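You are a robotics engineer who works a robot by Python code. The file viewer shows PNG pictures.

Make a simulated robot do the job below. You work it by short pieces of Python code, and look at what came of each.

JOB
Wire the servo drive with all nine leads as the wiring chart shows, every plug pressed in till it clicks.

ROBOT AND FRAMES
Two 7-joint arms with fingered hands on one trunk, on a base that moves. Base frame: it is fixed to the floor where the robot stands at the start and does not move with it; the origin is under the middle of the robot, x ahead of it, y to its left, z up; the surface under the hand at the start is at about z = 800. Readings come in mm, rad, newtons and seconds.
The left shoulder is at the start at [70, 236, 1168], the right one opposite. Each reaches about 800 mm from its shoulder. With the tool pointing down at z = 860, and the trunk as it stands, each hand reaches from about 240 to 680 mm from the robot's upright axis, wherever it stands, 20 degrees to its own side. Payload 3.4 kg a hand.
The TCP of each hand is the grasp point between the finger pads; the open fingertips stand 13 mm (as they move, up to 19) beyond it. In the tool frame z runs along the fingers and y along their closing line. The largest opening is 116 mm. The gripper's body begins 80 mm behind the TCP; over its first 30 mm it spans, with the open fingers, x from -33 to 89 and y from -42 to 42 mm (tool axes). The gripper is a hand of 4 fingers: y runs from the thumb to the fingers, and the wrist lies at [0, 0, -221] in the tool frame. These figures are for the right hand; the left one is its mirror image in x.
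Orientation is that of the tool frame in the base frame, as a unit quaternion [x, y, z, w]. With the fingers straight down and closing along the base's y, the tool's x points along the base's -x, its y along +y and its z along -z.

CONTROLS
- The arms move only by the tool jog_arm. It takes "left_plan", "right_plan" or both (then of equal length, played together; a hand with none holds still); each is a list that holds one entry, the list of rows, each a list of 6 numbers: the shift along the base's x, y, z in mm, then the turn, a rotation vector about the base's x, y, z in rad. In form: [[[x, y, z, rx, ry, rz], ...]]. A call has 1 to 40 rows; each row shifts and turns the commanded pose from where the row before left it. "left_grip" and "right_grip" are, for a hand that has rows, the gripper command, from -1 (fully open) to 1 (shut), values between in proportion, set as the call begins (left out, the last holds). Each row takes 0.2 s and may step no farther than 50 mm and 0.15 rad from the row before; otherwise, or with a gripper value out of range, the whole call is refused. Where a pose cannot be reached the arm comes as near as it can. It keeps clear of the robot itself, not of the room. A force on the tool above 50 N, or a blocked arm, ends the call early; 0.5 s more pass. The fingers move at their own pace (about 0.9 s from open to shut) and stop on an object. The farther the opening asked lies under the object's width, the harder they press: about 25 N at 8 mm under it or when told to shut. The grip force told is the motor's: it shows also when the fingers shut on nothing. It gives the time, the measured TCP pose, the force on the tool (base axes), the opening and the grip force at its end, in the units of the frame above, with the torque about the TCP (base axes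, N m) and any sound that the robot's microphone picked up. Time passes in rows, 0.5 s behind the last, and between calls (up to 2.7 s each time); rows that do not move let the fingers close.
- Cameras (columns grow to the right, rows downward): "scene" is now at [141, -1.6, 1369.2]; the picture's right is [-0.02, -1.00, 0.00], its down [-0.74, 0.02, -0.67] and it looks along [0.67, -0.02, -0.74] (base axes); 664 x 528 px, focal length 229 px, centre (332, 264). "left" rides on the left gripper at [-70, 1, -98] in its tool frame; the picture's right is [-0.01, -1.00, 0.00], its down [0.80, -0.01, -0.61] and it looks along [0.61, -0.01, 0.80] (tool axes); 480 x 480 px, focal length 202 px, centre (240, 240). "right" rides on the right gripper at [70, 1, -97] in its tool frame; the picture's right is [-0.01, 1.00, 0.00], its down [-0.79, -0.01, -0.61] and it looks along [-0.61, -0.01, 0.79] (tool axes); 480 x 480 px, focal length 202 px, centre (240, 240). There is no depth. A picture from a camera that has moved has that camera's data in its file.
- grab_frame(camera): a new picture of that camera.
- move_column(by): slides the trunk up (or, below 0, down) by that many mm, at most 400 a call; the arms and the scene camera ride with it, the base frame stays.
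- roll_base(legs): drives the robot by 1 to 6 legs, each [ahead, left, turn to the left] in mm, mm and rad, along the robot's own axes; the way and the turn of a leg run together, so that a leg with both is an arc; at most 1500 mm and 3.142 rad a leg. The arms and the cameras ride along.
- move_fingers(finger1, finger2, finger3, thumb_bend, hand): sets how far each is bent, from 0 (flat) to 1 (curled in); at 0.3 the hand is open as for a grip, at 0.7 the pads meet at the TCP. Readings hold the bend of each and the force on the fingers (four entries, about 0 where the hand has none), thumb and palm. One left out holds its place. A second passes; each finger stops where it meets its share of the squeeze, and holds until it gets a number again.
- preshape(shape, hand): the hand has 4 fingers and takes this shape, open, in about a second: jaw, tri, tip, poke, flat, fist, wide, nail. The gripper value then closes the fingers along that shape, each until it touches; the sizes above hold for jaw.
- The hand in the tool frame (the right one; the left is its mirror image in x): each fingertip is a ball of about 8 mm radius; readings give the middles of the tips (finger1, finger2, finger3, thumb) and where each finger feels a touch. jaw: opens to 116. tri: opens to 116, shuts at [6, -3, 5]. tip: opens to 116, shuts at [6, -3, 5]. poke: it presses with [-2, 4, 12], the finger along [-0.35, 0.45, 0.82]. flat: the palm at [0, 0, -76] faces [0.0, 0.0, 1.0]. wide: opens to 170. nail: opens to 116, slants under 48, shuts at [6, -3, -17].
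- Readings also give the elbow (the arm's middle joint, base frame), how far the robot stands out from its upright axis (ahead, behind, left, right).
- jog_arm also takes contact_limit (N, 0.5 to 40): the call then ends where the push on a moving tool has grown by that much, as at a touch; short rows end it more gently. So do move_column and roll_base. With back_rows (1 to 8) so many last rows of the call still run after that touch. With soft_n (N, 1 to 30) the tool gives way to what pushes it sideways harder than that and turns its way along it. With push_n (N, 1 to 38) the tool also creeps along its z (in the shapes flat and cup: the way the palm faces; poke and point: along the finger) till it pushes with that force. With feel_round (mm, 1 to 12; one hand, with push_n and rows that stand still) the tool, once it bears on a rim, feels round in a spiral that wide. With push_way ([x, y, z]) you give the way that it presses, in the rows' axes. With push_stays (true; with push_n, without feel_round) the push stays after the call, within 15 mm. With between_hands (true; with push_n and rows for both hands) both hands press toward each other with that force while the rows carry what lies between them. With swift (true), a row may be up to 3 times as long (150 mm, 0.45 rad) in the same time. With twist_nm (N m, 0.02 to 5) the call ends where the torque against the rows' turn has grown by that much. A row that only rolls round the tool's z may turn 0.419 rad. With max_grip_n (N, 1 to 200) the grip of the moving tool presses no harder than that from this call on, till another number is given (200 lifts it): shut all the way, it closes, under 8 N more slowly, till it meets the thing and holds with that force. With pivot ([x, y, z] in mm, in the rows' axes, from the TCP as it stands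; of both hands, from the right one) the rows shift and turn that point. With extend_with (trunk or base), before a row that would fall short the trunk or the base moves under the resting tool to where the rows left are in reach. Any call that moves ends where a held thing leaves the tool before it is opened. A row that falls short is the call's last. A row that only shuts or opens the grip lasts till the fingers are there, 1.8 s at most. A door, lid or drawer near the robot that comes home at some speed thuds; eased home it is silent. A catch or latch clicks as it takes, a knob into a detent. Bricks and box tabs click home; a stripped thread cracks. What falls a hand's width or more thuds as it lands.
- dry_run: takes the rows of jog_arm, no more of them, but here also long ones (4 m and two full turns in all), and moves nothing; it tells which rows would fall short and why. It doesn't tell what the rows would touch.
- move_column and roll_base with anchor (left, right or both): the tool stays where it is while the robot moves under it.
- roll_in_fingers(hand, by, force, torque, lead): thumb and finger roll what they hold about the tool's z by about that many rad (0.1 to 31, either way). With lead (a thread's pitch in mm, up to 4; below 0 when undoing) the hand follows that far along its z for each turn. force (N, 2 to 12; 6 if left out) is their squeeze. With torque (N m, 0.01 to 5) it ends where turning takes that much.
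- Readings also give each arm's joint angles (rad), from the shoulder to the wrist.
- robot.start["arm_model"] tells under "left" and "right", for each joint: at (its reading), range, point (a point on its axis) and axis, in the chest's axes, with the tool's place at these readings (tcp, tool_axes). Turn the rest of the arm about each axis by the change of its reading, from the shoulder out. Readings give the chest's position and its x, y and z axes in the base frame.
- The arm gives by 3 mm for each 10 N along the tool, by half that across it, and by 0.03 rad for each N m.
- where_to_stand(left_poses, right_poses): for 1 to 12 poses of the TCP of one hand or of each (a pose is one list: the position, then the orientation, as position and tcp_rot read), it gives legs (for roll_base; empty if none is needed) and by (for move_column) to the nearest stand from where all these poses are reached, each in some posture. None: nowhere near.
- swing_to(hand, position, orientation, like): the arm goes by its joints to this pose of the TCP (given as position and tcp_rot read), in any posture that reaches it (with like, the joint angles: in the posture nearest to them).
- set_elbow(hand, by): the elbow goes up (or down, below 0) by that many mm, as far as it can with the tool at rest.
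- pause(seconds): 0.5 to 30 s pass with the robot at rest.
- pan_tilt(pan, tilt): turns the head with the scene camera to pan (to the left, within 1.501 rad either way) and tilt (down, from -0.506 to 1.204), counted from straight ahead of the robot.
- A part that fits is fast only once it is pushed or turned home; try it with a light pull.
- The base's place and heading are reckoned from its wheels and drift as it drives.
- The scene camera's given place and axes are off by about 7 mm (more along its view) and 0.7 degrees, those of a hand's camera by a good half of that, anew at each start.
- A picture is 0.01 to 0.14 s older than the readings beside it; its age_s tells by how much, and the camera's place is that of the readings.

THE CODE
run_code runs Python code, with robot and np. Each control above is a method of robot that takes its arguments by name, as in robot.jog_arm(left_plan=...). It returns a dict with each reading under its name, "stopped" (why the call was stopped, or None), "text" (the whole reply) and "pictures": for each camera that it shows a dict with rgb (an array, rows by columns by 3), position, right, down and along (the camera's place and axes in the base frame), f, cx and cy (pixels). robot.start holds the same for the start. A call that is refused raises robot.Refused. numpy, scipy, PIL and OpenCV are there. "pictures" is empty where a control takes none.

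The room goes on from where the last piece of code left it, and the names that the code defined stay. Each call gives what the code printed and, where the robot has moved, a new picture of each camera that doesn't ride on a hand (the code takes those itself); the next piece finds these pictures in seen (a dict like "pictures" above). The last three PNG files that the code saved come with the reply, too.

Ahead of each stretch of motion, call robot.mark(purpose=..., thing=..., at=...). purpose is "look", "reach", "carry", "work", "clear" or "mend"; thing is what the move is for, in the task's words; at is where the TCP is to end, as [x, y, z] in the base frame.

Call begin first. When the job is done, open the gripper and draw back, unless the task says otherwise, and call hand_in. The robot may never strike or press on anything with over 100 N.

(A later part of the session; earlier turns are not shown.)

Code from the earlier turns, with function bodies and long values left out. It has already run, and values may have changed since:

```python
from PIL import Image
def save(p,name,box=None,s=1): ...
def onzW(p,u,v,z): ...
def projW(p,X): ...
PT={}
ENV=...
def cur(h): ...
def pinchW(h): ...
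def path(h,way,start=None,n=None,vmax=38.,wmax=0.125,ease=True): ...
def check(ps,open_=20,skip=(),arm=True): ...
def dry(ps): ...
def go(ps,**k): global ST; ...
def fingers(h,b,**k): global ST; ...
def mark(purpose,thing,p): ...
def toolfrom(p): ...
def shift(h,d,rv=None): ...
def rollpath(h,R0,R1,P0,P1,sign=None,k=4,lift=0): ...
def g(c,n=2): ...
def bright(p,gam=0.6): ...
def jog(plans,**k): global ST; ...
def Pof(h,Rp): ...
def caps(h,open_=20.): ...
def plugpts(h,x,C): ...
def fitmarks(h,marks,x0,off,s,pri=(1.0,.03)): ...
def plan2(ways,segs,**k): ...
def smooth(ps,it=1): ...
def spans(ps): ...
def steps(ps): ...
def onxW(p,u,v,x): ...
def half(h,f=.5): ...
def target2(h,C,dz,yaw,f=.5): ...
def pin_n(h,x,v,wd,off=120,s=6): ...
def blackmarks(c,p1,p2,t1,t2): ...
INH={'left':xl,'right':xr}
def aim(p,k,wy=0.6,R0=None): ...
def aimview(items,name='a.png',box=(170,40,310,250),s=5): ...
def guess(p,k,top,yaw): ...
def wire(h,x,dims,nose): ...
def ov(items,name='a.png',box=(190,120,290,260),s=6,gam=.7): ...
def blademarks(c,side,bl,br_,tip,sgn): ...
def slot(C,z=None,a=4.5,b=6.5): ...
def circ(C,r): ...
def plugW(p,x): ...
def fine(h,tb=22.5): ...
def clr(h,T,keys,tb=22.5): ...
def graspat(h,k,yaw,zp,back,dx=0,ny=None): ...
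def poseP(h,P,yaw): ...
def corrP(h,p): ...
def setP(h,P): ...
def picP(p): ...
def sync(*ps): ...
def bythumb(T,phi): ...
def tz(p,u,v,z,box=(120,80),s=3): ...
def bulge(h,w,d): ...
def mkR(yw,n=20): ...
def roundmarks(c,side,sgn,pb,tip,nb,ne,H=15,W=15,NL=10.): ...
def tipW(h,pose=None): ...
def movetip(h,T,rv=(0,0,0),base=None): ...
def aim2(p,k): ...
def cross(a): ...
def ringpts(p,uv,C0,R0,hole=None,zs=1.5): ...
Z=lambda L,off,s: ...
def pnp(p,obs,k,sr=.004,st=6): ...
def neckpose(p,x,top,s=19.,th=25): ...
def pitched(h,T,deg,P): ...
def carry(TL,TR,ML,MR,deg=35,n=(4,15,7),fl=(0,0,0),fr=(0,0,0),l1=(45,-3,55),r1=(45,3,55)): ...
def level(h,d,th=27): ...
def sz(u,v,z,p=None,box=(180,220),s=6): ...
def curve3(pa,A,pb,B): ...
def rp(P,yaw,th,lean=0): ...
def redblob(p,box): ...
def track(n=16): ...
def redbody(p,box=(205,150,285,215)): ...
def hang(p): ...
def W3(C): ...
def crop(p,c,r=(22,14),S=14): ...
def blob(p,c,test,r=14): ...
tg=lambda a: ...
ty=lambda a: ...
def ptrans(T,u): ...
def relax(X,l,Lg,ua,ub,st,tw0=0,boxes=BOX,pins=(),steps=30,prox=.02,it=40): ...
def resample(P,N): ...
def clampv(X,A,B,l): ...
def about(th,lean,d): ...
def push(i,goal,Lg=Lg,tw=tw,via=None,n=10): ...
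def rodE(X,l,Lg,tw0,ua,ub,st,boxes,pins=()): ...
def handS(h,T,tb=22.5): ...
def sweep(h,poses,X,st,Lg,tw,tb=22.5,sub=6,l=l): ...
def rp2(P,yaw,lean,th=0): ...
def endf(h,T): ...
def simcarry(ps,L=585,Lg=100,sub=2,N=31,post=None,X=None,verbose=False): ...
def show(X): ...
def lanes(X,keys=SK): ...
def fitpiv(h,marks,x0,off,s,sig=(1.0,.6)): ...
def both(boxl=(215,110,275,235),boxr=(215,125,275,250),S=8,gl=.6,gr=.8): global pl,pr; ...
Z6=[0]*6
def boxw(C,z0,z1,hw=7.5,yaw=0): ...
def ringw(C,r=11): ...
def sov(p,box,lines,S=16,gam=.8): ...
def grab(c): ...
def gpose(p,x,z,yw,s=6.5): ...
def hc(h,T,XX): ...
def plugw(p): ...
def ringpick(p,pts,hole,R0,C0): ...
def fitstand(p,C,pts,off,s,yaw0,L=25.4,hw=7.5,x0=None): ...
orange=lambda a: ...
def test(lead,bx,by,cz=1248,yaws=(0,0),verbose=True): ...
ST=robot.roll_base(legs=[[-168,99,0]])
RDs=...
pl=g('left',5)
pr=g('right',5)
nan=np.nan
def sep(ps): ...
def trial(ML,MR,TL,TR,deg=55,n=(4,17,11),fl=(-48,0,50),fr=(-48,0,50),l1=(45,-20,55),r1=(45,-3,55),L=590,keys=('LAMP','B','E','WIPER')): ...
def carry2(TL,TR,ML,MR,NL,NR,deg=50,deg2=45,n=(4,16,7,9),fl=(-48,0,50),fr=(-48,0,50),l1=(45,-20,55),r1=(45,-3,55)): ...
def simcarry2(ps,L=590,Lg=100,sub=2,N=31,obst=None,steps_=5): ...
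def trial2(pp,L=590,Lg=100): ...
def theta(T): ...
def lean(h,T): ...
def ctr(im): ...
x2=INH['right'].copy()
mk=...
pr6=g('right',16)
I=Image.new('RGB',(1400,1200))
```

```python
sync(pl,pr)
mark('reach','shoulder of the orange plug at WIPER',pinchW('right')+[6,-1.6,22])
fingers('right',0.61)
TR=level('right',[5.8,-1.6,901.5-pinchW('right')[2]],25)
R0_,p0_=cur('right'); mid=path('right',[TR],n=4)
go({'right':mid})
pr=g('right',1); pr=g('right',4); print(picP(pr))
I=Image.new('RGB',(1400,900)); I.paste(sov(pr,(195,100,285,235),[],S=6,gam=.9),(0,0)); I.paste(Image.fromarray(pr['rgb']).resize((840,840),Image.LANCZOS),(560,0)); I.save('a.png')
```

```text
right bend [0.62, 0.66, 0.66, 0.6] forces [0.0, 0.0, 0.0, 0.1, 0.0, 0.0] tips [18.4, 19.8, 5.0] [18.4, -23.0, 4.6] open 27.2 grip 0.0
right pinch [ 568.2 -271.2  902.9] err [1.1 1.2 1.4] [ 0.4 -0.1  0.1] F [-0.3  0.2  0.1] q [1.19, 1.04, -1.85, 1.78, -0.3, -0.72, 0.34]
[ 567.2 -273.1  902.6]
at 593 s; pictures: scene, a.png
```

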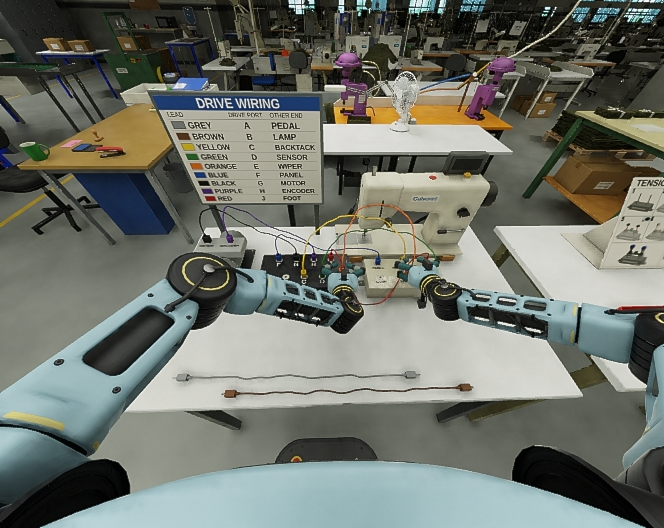

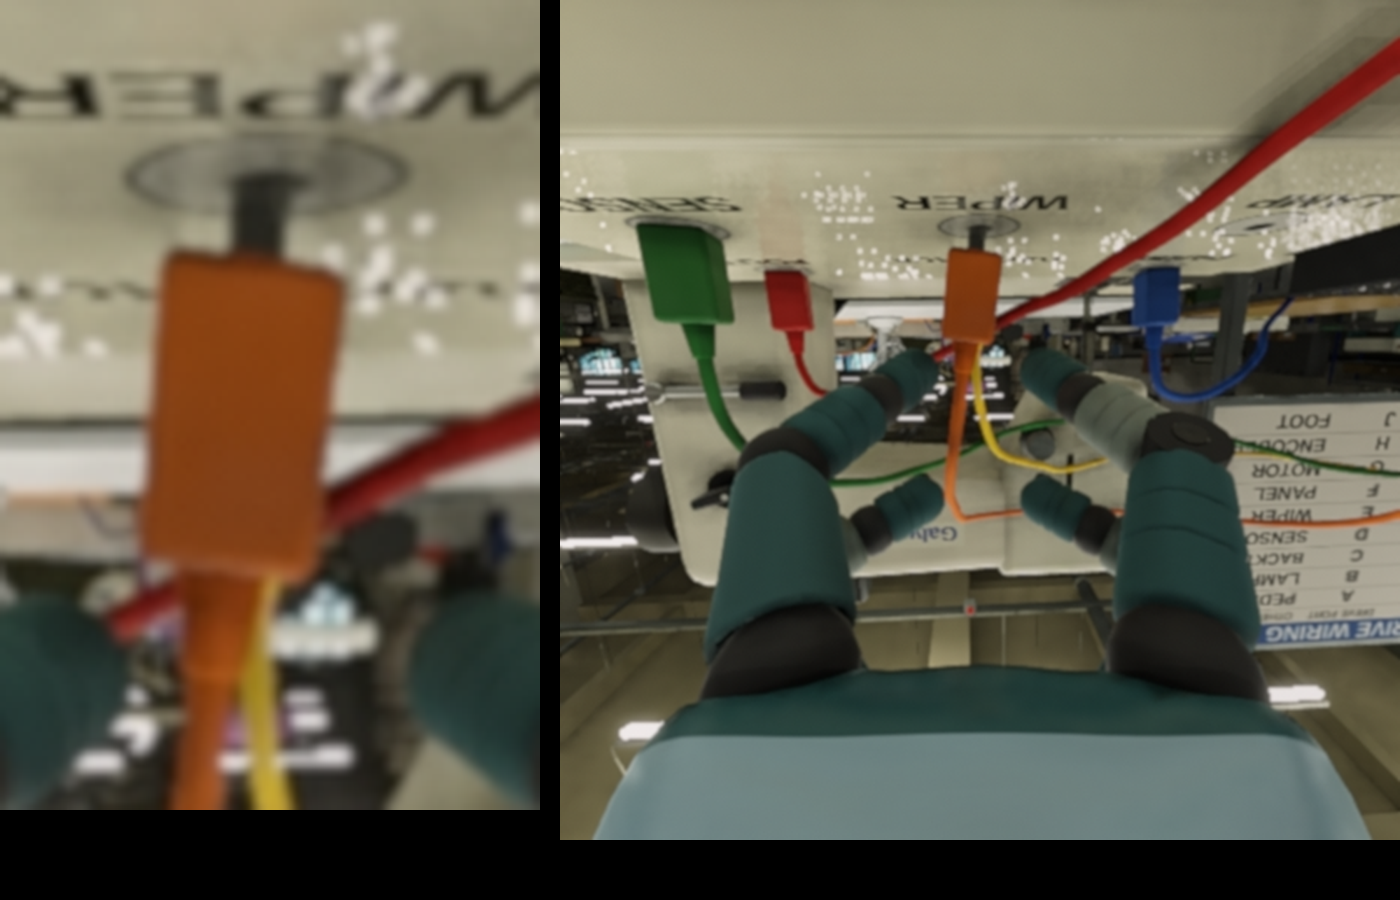

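```python
sync(pr)
Cw=pnp(pr,{'WIPER':(195+268/6,100+181/6),'LAMP':((1258-560)/1.75,227/1.75),'nSENSOR':((704-560)/1.75,356/1.75),'nFOOT':((796-560)/1.75,352/1.75),'nPANEL':((1156-560)/1.75,347/1.75)},'WIPER')
pts=[((-7.5,-7.3,0),(165,250)),((-7.5,7.3,0),(346,272)),((-7.5,-7.3,25.4),(138,568)),((-7.5,7.3,25.4),(314,580)),((0,0,-3),(259,nan)),((0,0,27),(226,nan)),((0,0,34),(208,nan))]
x,top=fitstand(pr,Cw,pts,(195,100),6,0)
```

```text
right shift [ 1.  -2.   0.7] [-0.1 -0.4  0.4] sd [0.3 0.6 0.5] res [ 0.4  1.9  3.3  0.4  0.1 -0.6  0.1  0.1 -5.4 -2.2] -> WIPER [ 565.7 -272.7  860.5] offset [ -3.    3.7 -15.8]
gap 9.4 lean x -10.5 y -7.9 yaw 2.9 sd [0.6 2.8 0.2 1.1] res [0.3, -0.2, 0.4, -0.4, -0.9, -0.3, -0.1, 1.1, 0.5, 0.0, -0.4, 0.0, 1.1, 0.0]
shoulder [ 559.4 -277.4  894.4] pinch [ 567.2 -273.1  902.6] offset [-7.8 -4.3 -8.3]
at 593 s; pictures: none, as the robot has not moved
```

```python
pts=[((-7.5,-7.5,0),(165,250)),((-7.5,7.5,0),(346,272)),((-7.5,-7.5,25.4),(138,568)),((-7.5,7.5,25.4),(314,580)),((0,0,-3),(259,nan)),((0,0,27),(226,nan)),((0,0,34),(208,nan))]
x,top=fitstand(pr,Cw+[0,-.7,0],pts,(195,100),6,0)
jog({'right':[[-1.3,-2.2,-.3],[-1.3,-2.2,-.3]]})
fingers('right',0.688)
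pr=g('right',1); pr=g('right',4); print(picP(pr))
I=Image.new('RGB',(1400,900)); I.paste(sov(pr,(195,100,285,235),[],S=6,gam=.9),(0,0)); I.paste(Image.fromarray(pr['rgb']).resize((840,840),Image.LANCZOS),(560,0)); I.save('a.png')
```

```text
gap 6.8 lean x 4.1 y -7.2 yaw -0.4 sd [0.4 2.9 0.3 1.2] res [0.0, -0.4, 0.3, -0.0, 0.2, -0.3, -0.6, 0.9, -0.3, 0.0, -0.6, 0.0, 1.1, 0.0]
shoulder [ 568.  -277.4  892.4] pinch [ 567.2 -273.1  902.6] offset [  0.8  -4.3 -10.3]
right pinch [ 567.  -277.   901.5] F [ 0.5 -0.3  0.6] mean [0. 0. 0.] M [0.02, 0.01, 0.01] fing 0.0 0.1
right bend [0.68, 0.66, 0.66, 0.68] forces [0.0, 0.0, 0.1, 0.1, 0.0, 0.1] tips [19.2, 11.2, 5.2] [19.5, -11.2, 5.4] open 7.3 grip 0.0
[ 564.8 -277.2  900.1]
at 595 s; pictures: scene, a.png
```

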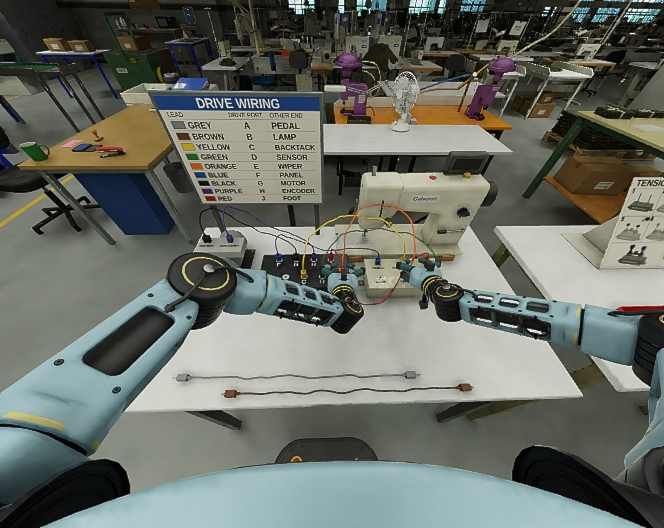

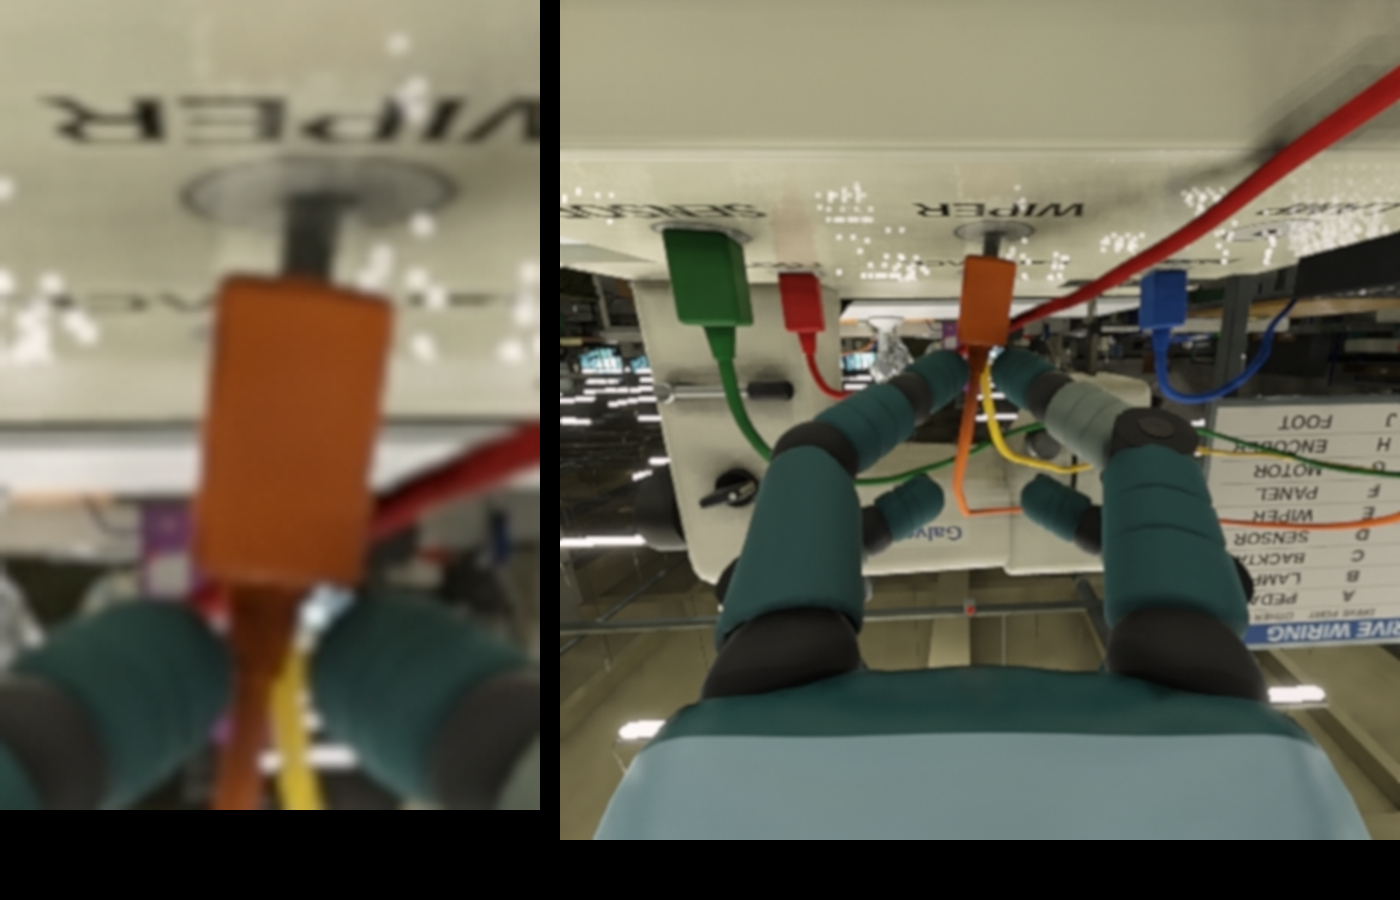

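```python
mark('work','orange plug into WIPER',[566,-272.7,890])
jog({'right':[[.5,1.7,-2],[.4,1.6,-2],[.2,1.1,-2]]+[[0,0,-2]]*5+[[0,0,-1]],},contact_limit=24); print(ST['stopped'])
both(boxl=(200,95,280,225),boxr=(200,115,280,245),S=8,gl=.7,gr=.8)
```

```text
right pinch [ 567.7 -275.   894.2] F [ 0.7 -8.7 21. ] mean [0. 0. 0.] M [-0.44, 0.09, 0.05] fing 2.6 25.2
None
left pinch [559.9 -52.3 894.1] tip [562.2 -52.7 864.6]
right pinch [ 565.8 -276.7  895.1] tip [ 567.6 -280.3  868.8]
at 597 s; pictures: scene, a.png
```

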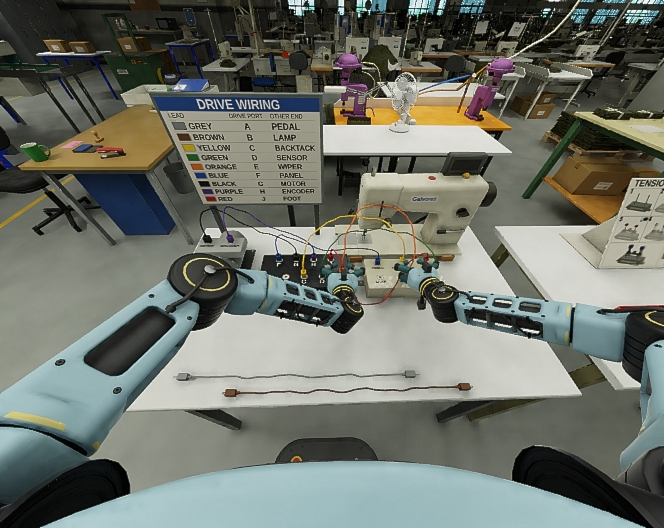

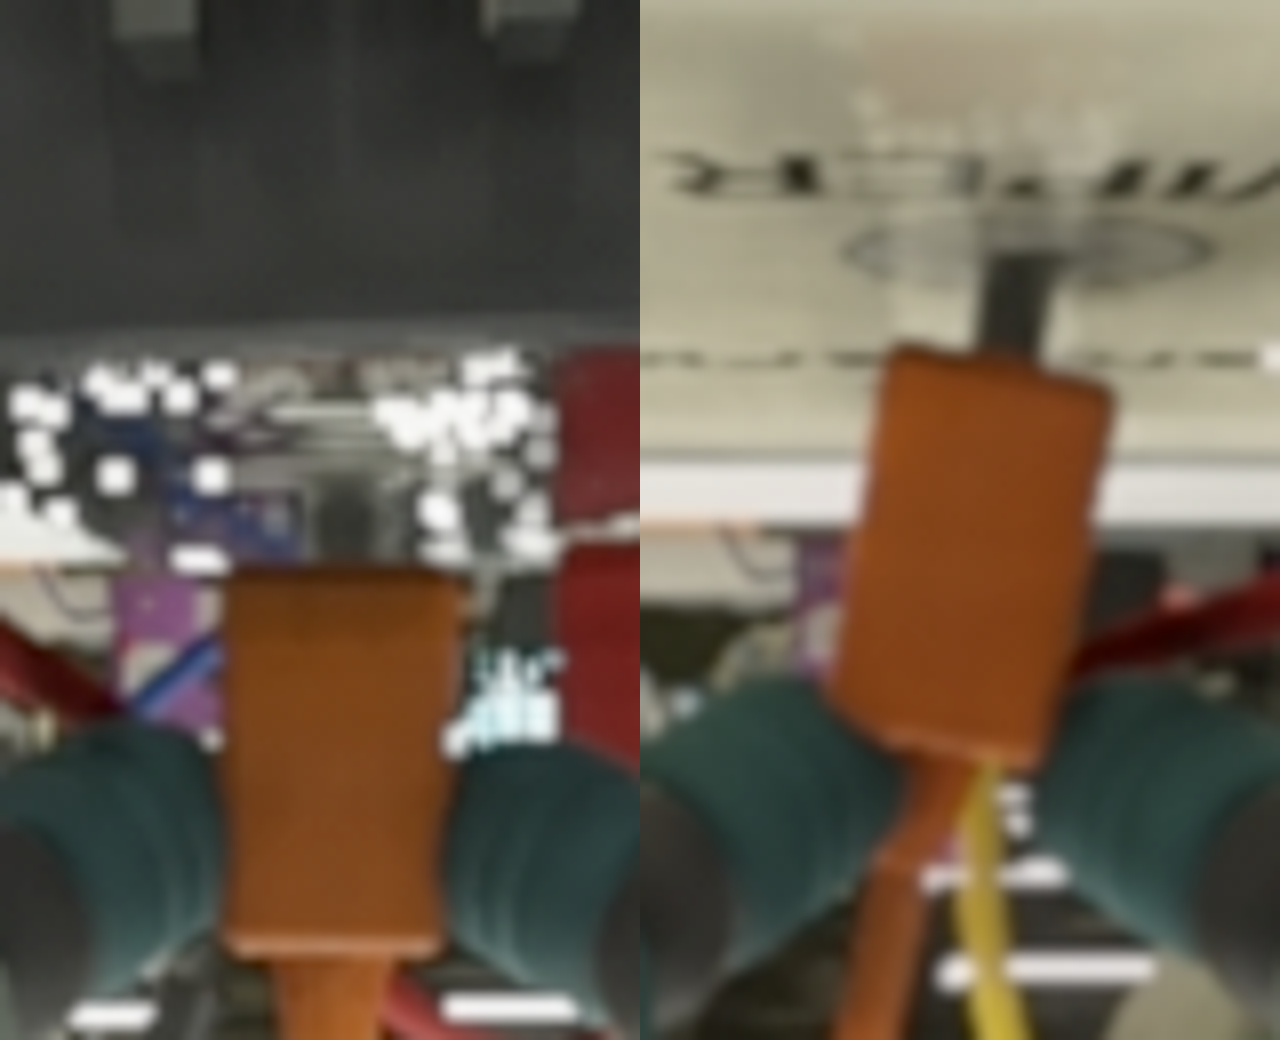

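```python
mark('mend','orange plug cocked in WIPER',[565,-277,900])
jog({'right':[[0,-.5,5],[0,-1.5,5],[0,-1.5,4],[0,-.9,3]]})
fingers('right',0.635)
pr=g('right',1); pr=g('right',8); print(picP(pr)); ps=g('scene',8)
I=Image.new('RGB',(1400,1080)); I.paste(sov(pr,(200,110,280,245),[],S=8,gam=.8),(0,0))
u,v=projW(ps,PT['WIPER']); box=(int(u)-16,int(v)-24,int(u)+20,int(v)+12); I.paste(sov(ps,box,ringw(PT['WIPER'])+boxw(PT['WIPER'],867,892.4),S=20),(660,0)); I.save('a.png')
```

```text
right pinch [ 566.9 -275.   901.3] F [-0.4  0.7  0.5] mean [0. 0. 0.] M [0.01, -0.01, -0.01] fing 0.2 0.0
  > stopped in row 4 (right hand): the held thing left the tool; the commanded pose is now the measured one
right bend [0.63, 0.66, 0.66, 0.63] forces [0.0, 0.0, 0.0, 0.1, 0.0, 0.0] tips [19.1, 18.1, 3.7] [18.2, -18.1, 4.8] open 21.4 grip 0.0
[ 564.8 -276.6  901.6]
at 600 s; pictures: scene, a.png
```

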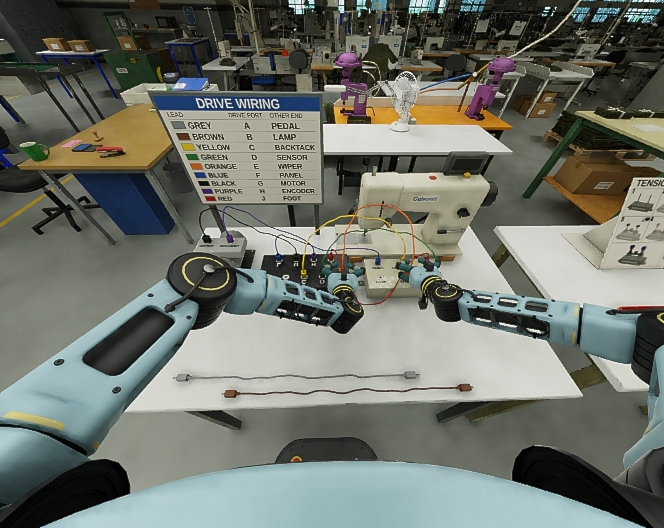

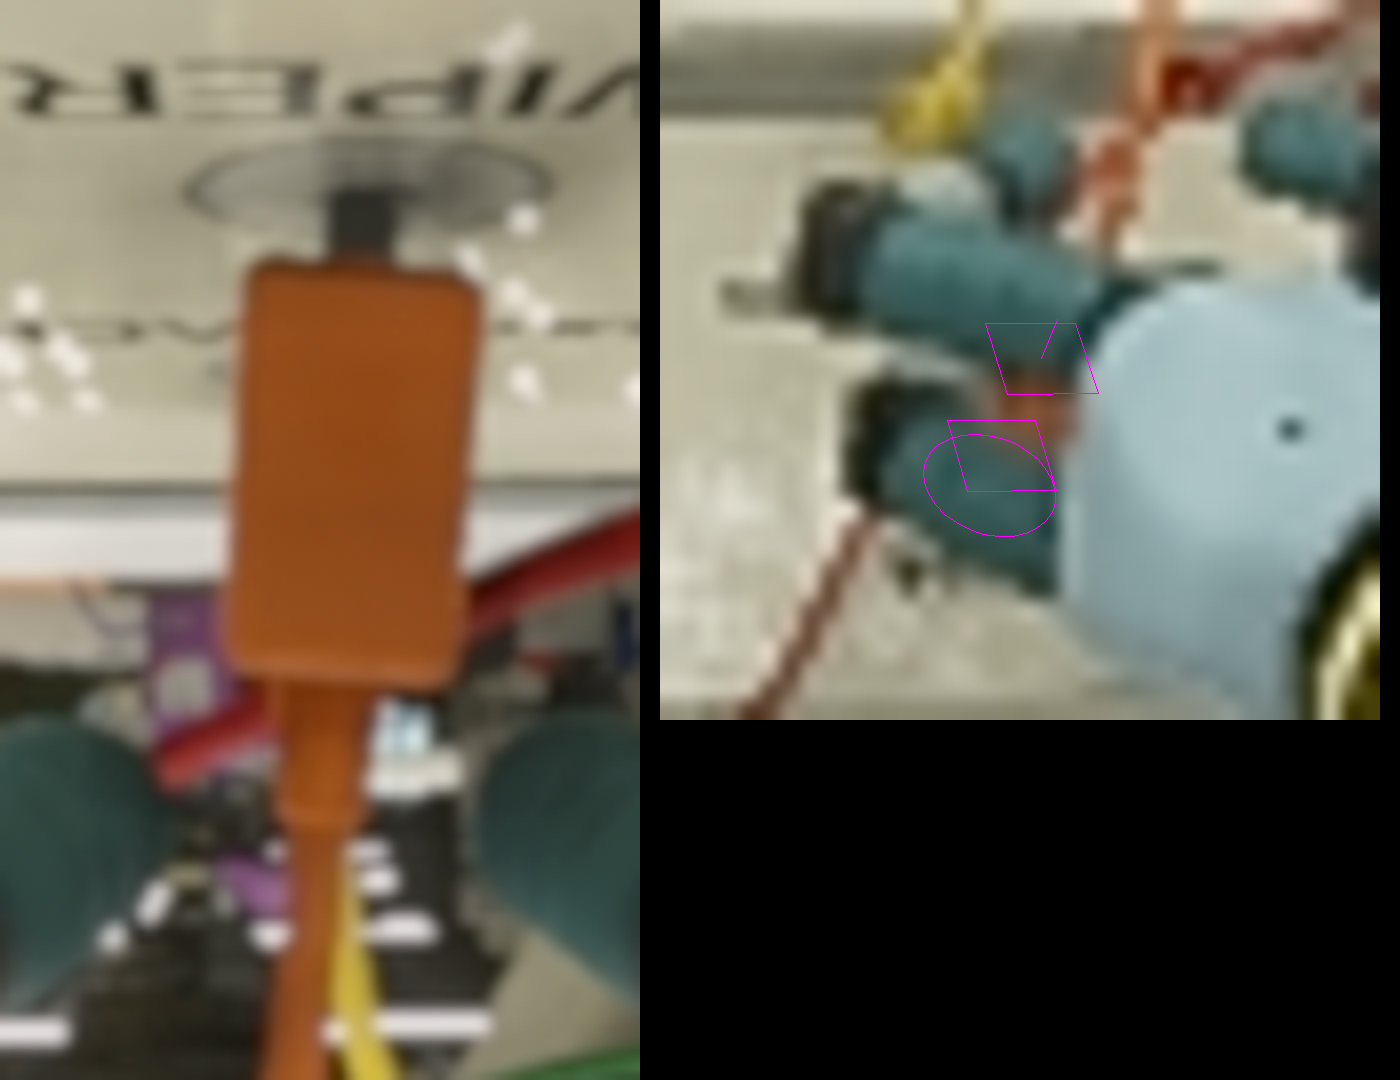

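```python
fingers('right',0.69)
mark('work','orange plug into WIPER',[565.5,-273.5,890])
jog({'right':[[.7,0,-2.2],[.3,.2,-2.2],[0,.7,-2],[0,.8,-2]]+[Z6]},contact_limit=24); print(ST['stopped'],ST['right_fingertips'])
pr=g('right',1); pr=g('right',4); print(picP(pr))
sov(pr,(200,110,280,245),[],S=8,gam=.8).save('a.png')
```

```text
right bend [0.69, 0.66, 0.66, 0.68] forces [1.8, 0.1, 0.0, 0.0, 1.6, 0.1] tips [18.3, 8.7, 5.3] [18.7, -10.4, 4.7] open 4.0 grip 2.0
right pinch [ 566.3 -272.2  894.8] F [0.7 0.5 9.4] mean [0. 0. 0.] M [0.04, 0.02, -0.01] fing 7.4 3.0
None [[18.7, 10.2, 4.7], [-19.7, 21.7, -18.0], [-19.4, -21.0, -16.7], [18.7, -10.4, 4.7]]
[ 566.7 -273.7  896.6]
at 602 s; pictures: scene, a.png
```

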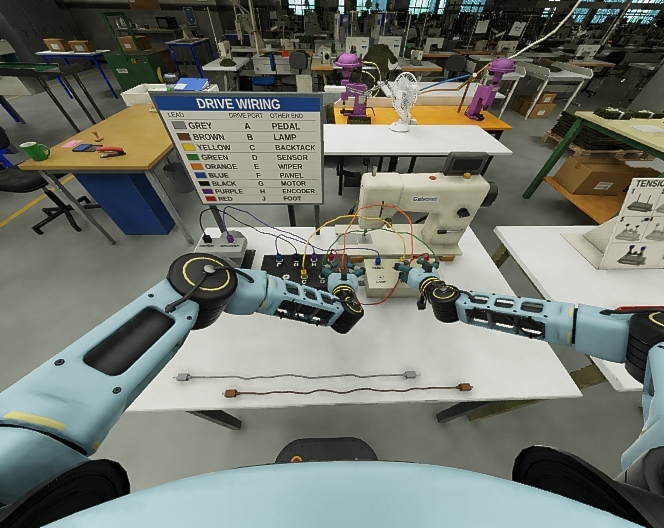

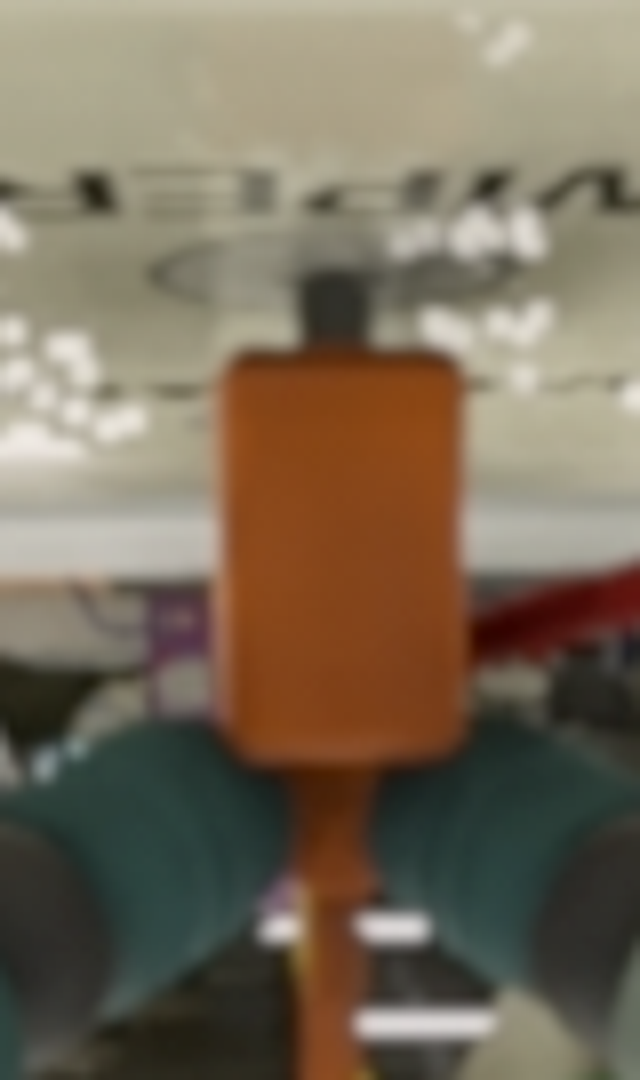

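```python
jog({'right':[[-.2,.3,-2],[0,.2,-2],[0,0,-2],[0,0,-2],[0,0,-2]]},contact_limit=16); print(ST['stopped'],ST['right_fingertips'])
both(boxl=(200,95,280,225),boxr=(200,115,280,245),S=8,gl=.7,gr=.8)
```

```text
right pinch [ 566.1 -270.2  890.7] F [-2.2  0.3 16.9] mean [0. 0. 0.] M [0.03, 0.12, 0.07] fing 12.2 6.8
  > heard: snap
None [[18.7, 10.2, 4.7], [-19.7, 21.7, -18.0], [-19.4, -21.0, -16.7], [18.7, -10.4, 4.7]]
left pinch [558.5 -51.2 895.8] tip [560.8 -51.6 866.3]
right pinch [ 565.4 -273.6  889.6] tip [ 567.1 -276.8  863.3]
at 604 s; pictures: scene, a.png
```

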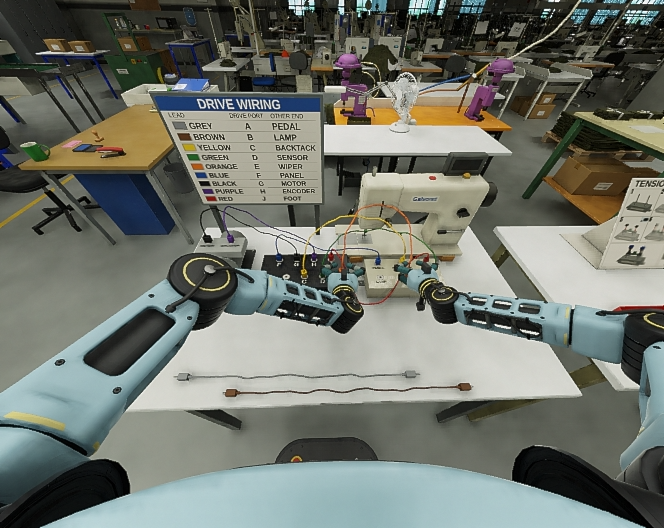

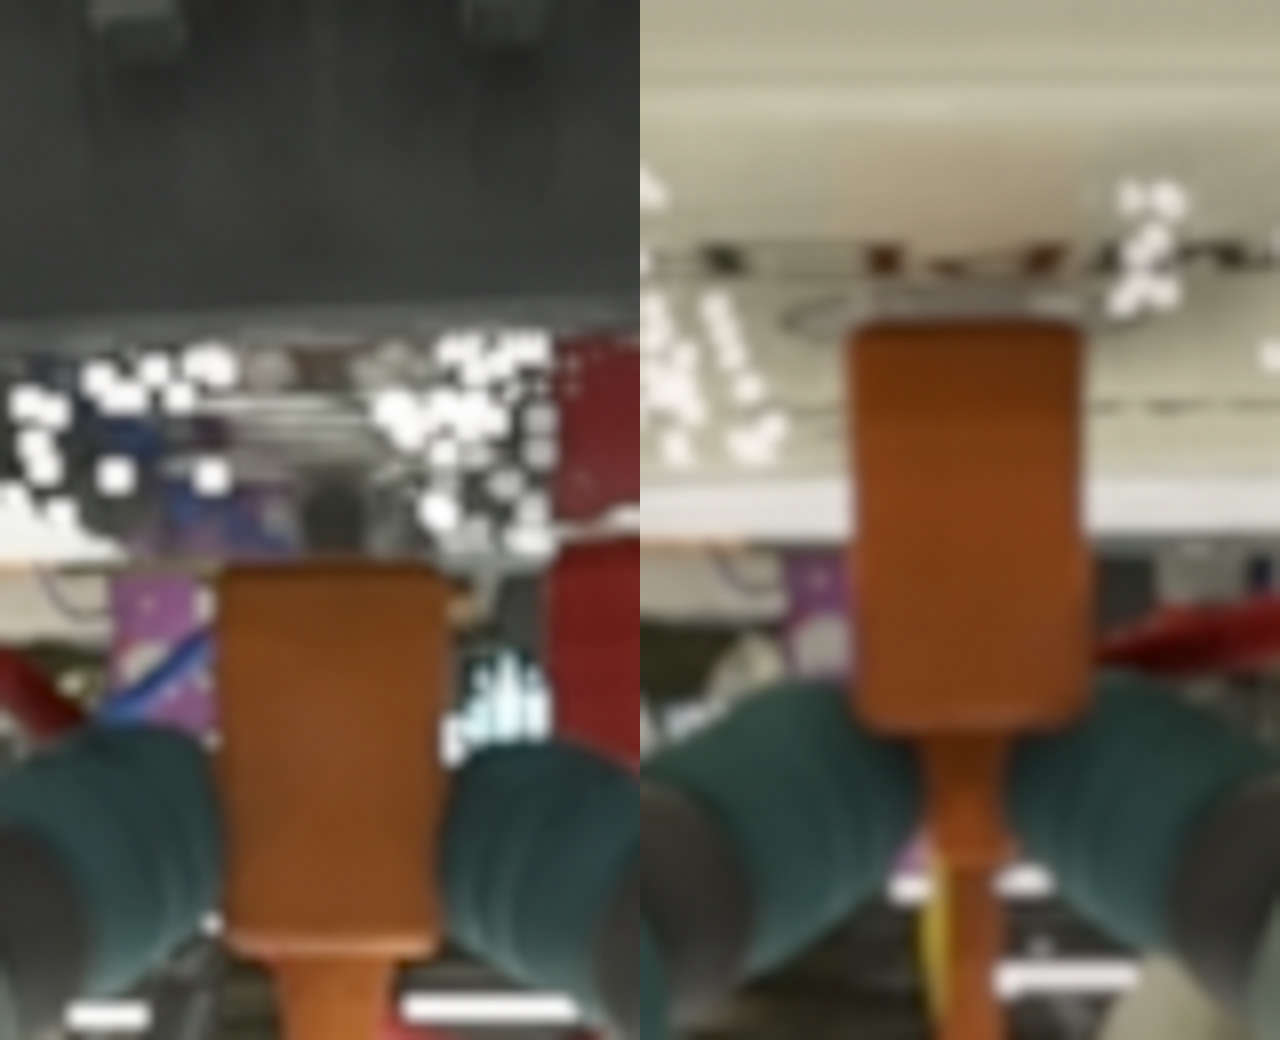

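```python
sync(pl,pr)
mark('clear','orange plug at WIPER',pinchW('right')); fingers('right',0.6)
setP('left',.3*pinchW('left')+.7*picP(pl))
mark('reach','shoulder of the orange plug at E',[563,-52,911]); fingers('left',0.61)
TL=level('left',[563.3-pinchW('left')[0],-.8,911.5-pinchW('left')[2]],25); print(Pof('left',TL))
go({'left':path('left',[TL],n=4)})
pl=g('left',1); pl=g('left',6); print(picP(pl))
I=Image.new('RGB',(1500,1080)); I.paste(sov(pl,(204,98,284,233),[],S=8,gam=.7),(0,0)); I.paste(Image.fromarray(bright(pl,.7)['rgb']).resize((840,840),Image.LANCZOS),(650,0)); I.save('a.png')
```

```text
right bend [0.6, 0.66, 0.66, 0.61] forces [0.0, 0.1, 0.1, 0.0, 0.1, 0.0] tips [18.1, 21.7, 3.4] [18.7, -21.5, 5.1] open 29.5 grip 0.1
left bend [0.61, 0.66, 0.66, 0.61] forces [0.1, 0.0, 0.1, 0.1, 0.0, 0.0] tips [-19.3, 21.3, 5.5] [-18.2, -22.1, 5.5] open 27.6 grip 0.0
[563.3 -53.3 911.5]
left pinch [562.  -53.1 912. ] err [-1.4  0.2  0.5] [-0.  -0.2 -0.3] F [-0.2 -0.2 -0.1] q [1.4, -0.02, -2.11, 1.35, 0.23, -1.22, 0.47]
[564.7 -52.3 912.2]
at 608 s; pictures: scene, a.png
```

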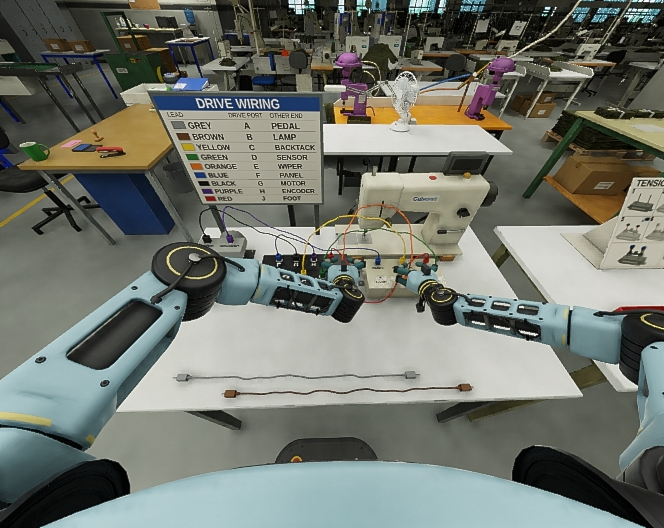

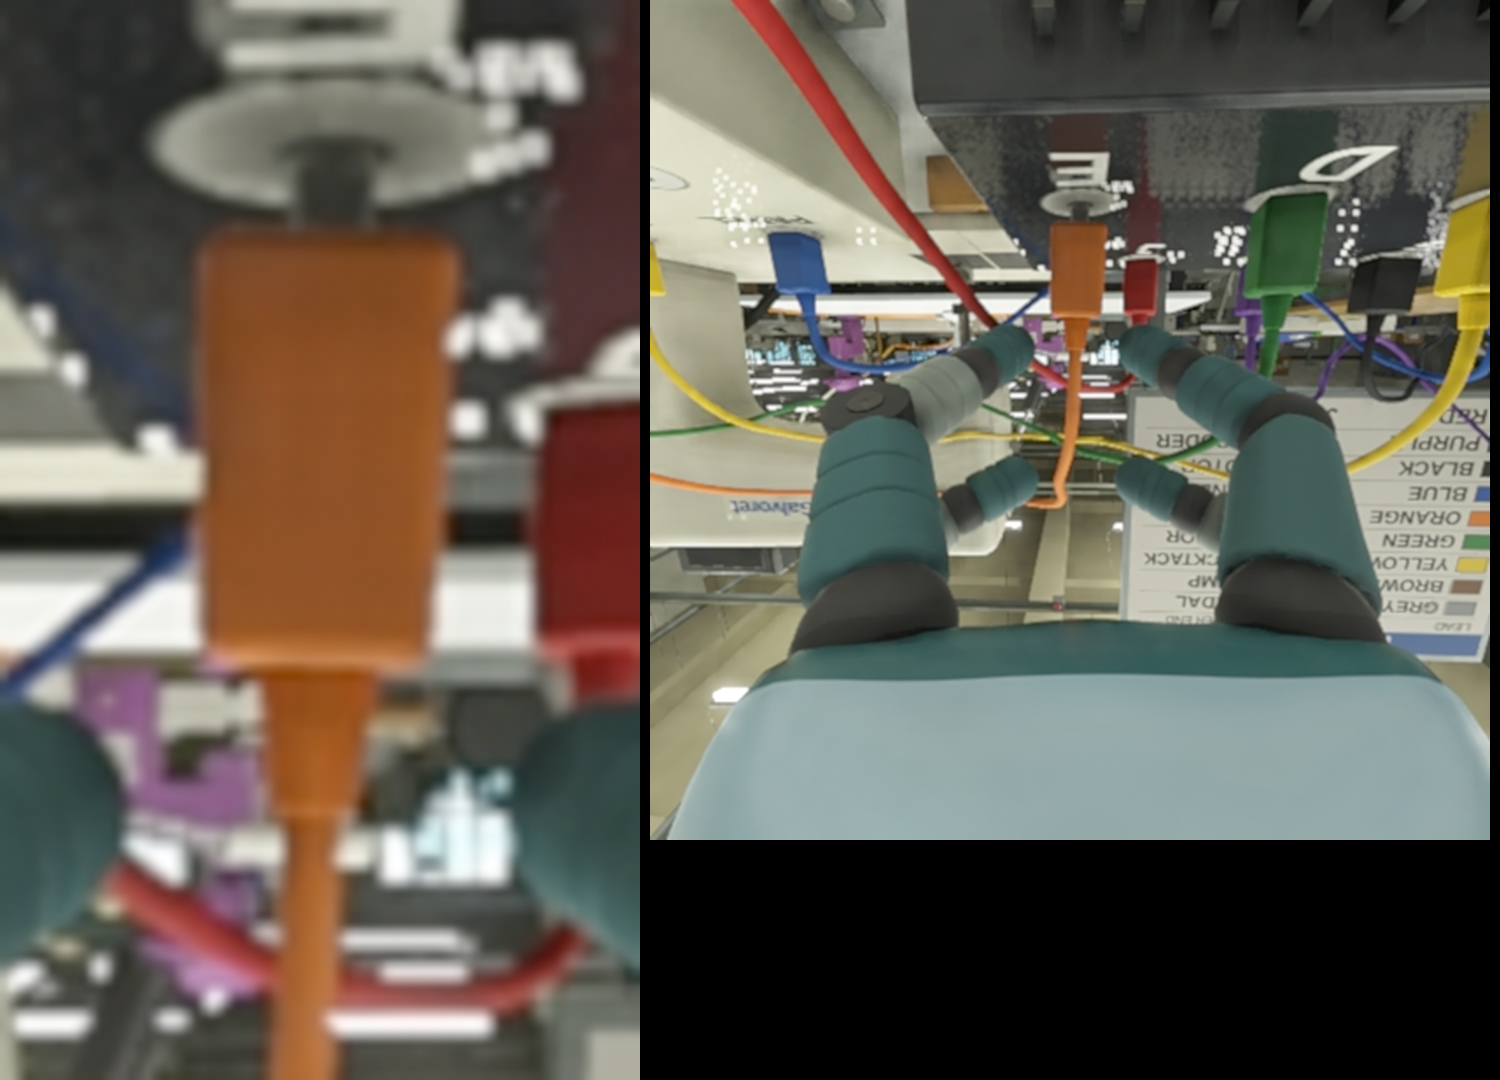

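```python
fingers('left',0.69)
mark('work','orange plug into E',[563.5,-51.5,900])
jog({'left':[[0,0,-3],[0,0,-3],[0,.4,-2],[0,.4,-2]]+[[0,0,-2]]*4},contact_limit=22); print(ST['stopped'])
pl=g('left',1); pl=g('left',4); print(picP(pl))
I=Image.new('RGB',(1500,1080)); I.paste(sov(pl,(204,98,284,233),[],S=8,gam=.7),(0,0)); I.paste(Image.fromarray(bright(pl,.7)['rgb']).resize((840,840),Image.LANCZOS),(650,0)); I.save('a.png')
```

```text
left bend [0.69, 0.66, 0.66, 0.69] forces [1.1, 0.0, 0.1, 0.0, 1.3, 0.1] tips [-19.4, 8.6, 5.0] [-17.9, -10.7, 4.7] open 4.3 grip 0.9
left pinch [562.5 -51.8 899.2] F [-3.8  1.3 17.5] mean [0. 0. 0.] M [-0.05, 0.14, 0.01] fing 13.8 5.7
  > heard: snap
None
[563.5 -50.9 900.1]
at 611 s; pictures: scene, a.png
```

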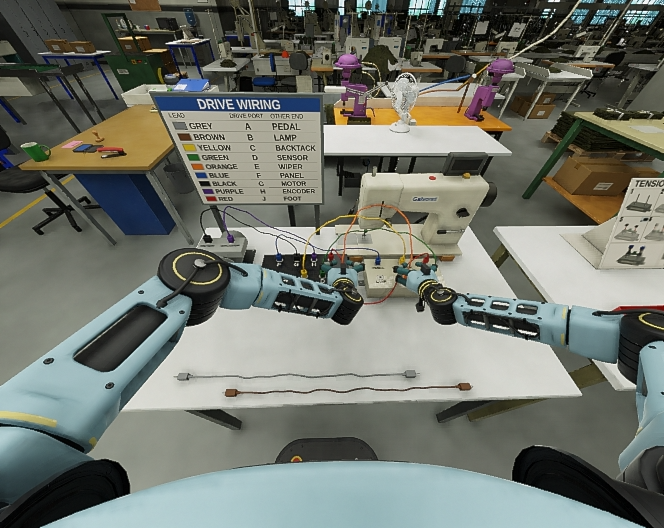

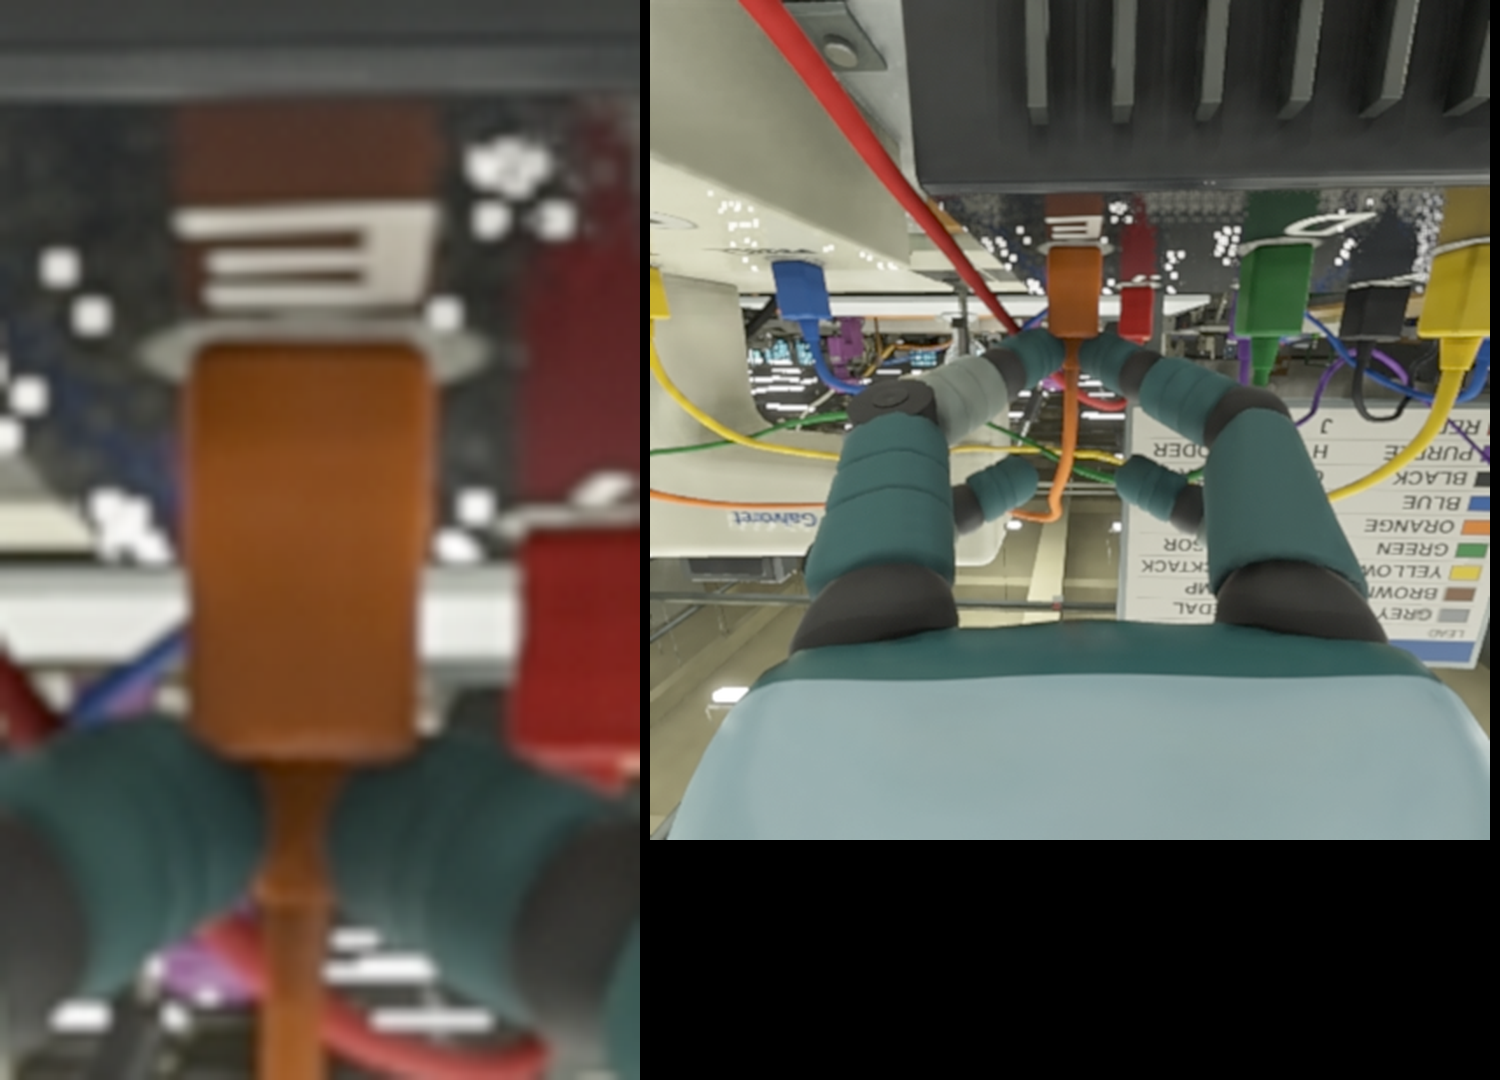

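```python
mark('clear','orange plug at E',pinchW('left')); fingers('left',0.6)
ENV['pE']=([555,-59,869],[571,-43,906]); ENV['pWIPER']=([557,-279.5,859],[573,-263.5,896])
pl=g('left',1); pl=g('left',1); pr=g('right',1); sync(pl,pr); ps=g('scene',6)
brown=lambda a:(a[...,0]-a[...,2]>30)&(a[...,0]<170)
for k in ('brownL','brownR'):
    uv=blob(ps,projW(ps,PT[k]),brown,r=10); print(k,PT[k],onzW(ps,*uv,809)); PT[k]=onzW(ps,*uv,809)
HL=poseP('left',[PT['brownL'][0],PT['brownL'][1]-5,851],90); HR=poseP('right',[PT['brownR'][0],PT['brownR'][1]+8,851],-90)
def leave(H,bl,n=(4,19),out=((-45,0,42),(-45,0,42))):
    ways={}
    for (h,T),b,o in zip(H.items(),bl,out):
        a0=shift(h,np.array(o)*[.36,.2,.27]); a1=shift(h,o)
        ways[h]=[[a0,a1],bulge(h,rollpath(h,a1[0],T[0],Pof(h,a1),Pof(h,T),k=6),b)]
    return smooth(plan2(ways,n))
pp=leave({'left':HL,'right':HR},((25,0,0),(25,0,0)))
check(pp,open_=30); steps(pp); r=dry(pp)
print([hc('left',T,RDs) for T in pp['left'][:10]],[hc('right',T,RDs) for T in pp['right'][:10]])
```

```text
left bend [0.6, 0.66, 0.66, 0.59] forces [0.0, 0.1, 0.0, 0.1, 0.0, 0.0] tips [-19.0, 23.3, 4.0] [-18.4, -23.1, 3.3] open 30.6 grip 0.0
brownL [234.2 241.4 807.4] [234.9 242.2 809. ]
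brownR [ 236.5 -362.9  807.4] [ 237.5 -364.   809. ]
left 25 rows; clearance (6.6, 'pE', 'tip', 0) margin 0.27 err 0.0 [1.27, 0.75, -2.06, 2.25, 0.97, -1.64, -1.48]
right 25 rows; clearance (5.0, 'pWIPER', 'tip', 0) margin 0.19 err 0.0 [0.95, 1.27, -1.75, 2.32, 0.72, -1.59, -1.9]
left 25 max step 26.0 turn 0.109
right 25 max step 21.3 turn 0.109
every row is in reach
left fingertips at the last pose, as now bent (base frame): [[500.0, 339.0, 852.0], [495.0, 296.0, 855.0], [536.0, 289.0, 855.0], [545.0, 330.0, 852.0]]
right fingertips at the last pose, as now bent (base frame): [[403.0, -244.0, 851.0], [411.0, -201.0, 854.0], [453.0, -209.0, 853.0], [446.0, -251.0, 849.0]]
[-8, -2, -3, -4, 4, 19, 38, 52, 65, 79] [11, 21, 34, 47, 59, 67, 74, 82, 92, 103]
at 613 s; pictures: scene
```

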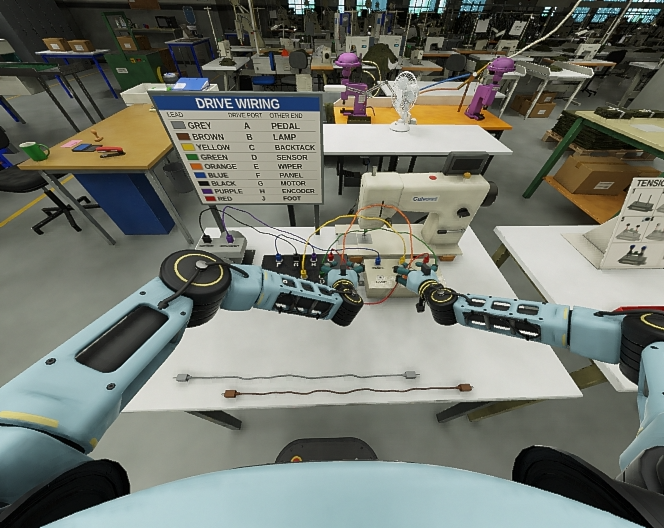

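```python
pl=g('left',3); pr=g('right',3)
im=Image.new('RGB',(1440,720)); im.paste(Image.fromarray(bright(pl,.7)['rgb']).resize((720,720),Image.LANCZOS),(0,0)); im.paste(Image.fromarray(pr['rgb']).resize((720,720),Image.LANCZOS),(720,0)); im.save('a.png')
save(ps,'b.png',box=(290,200,450,310),s=8)
```

```text
at 613 s; pictures: a.png, b.png
```

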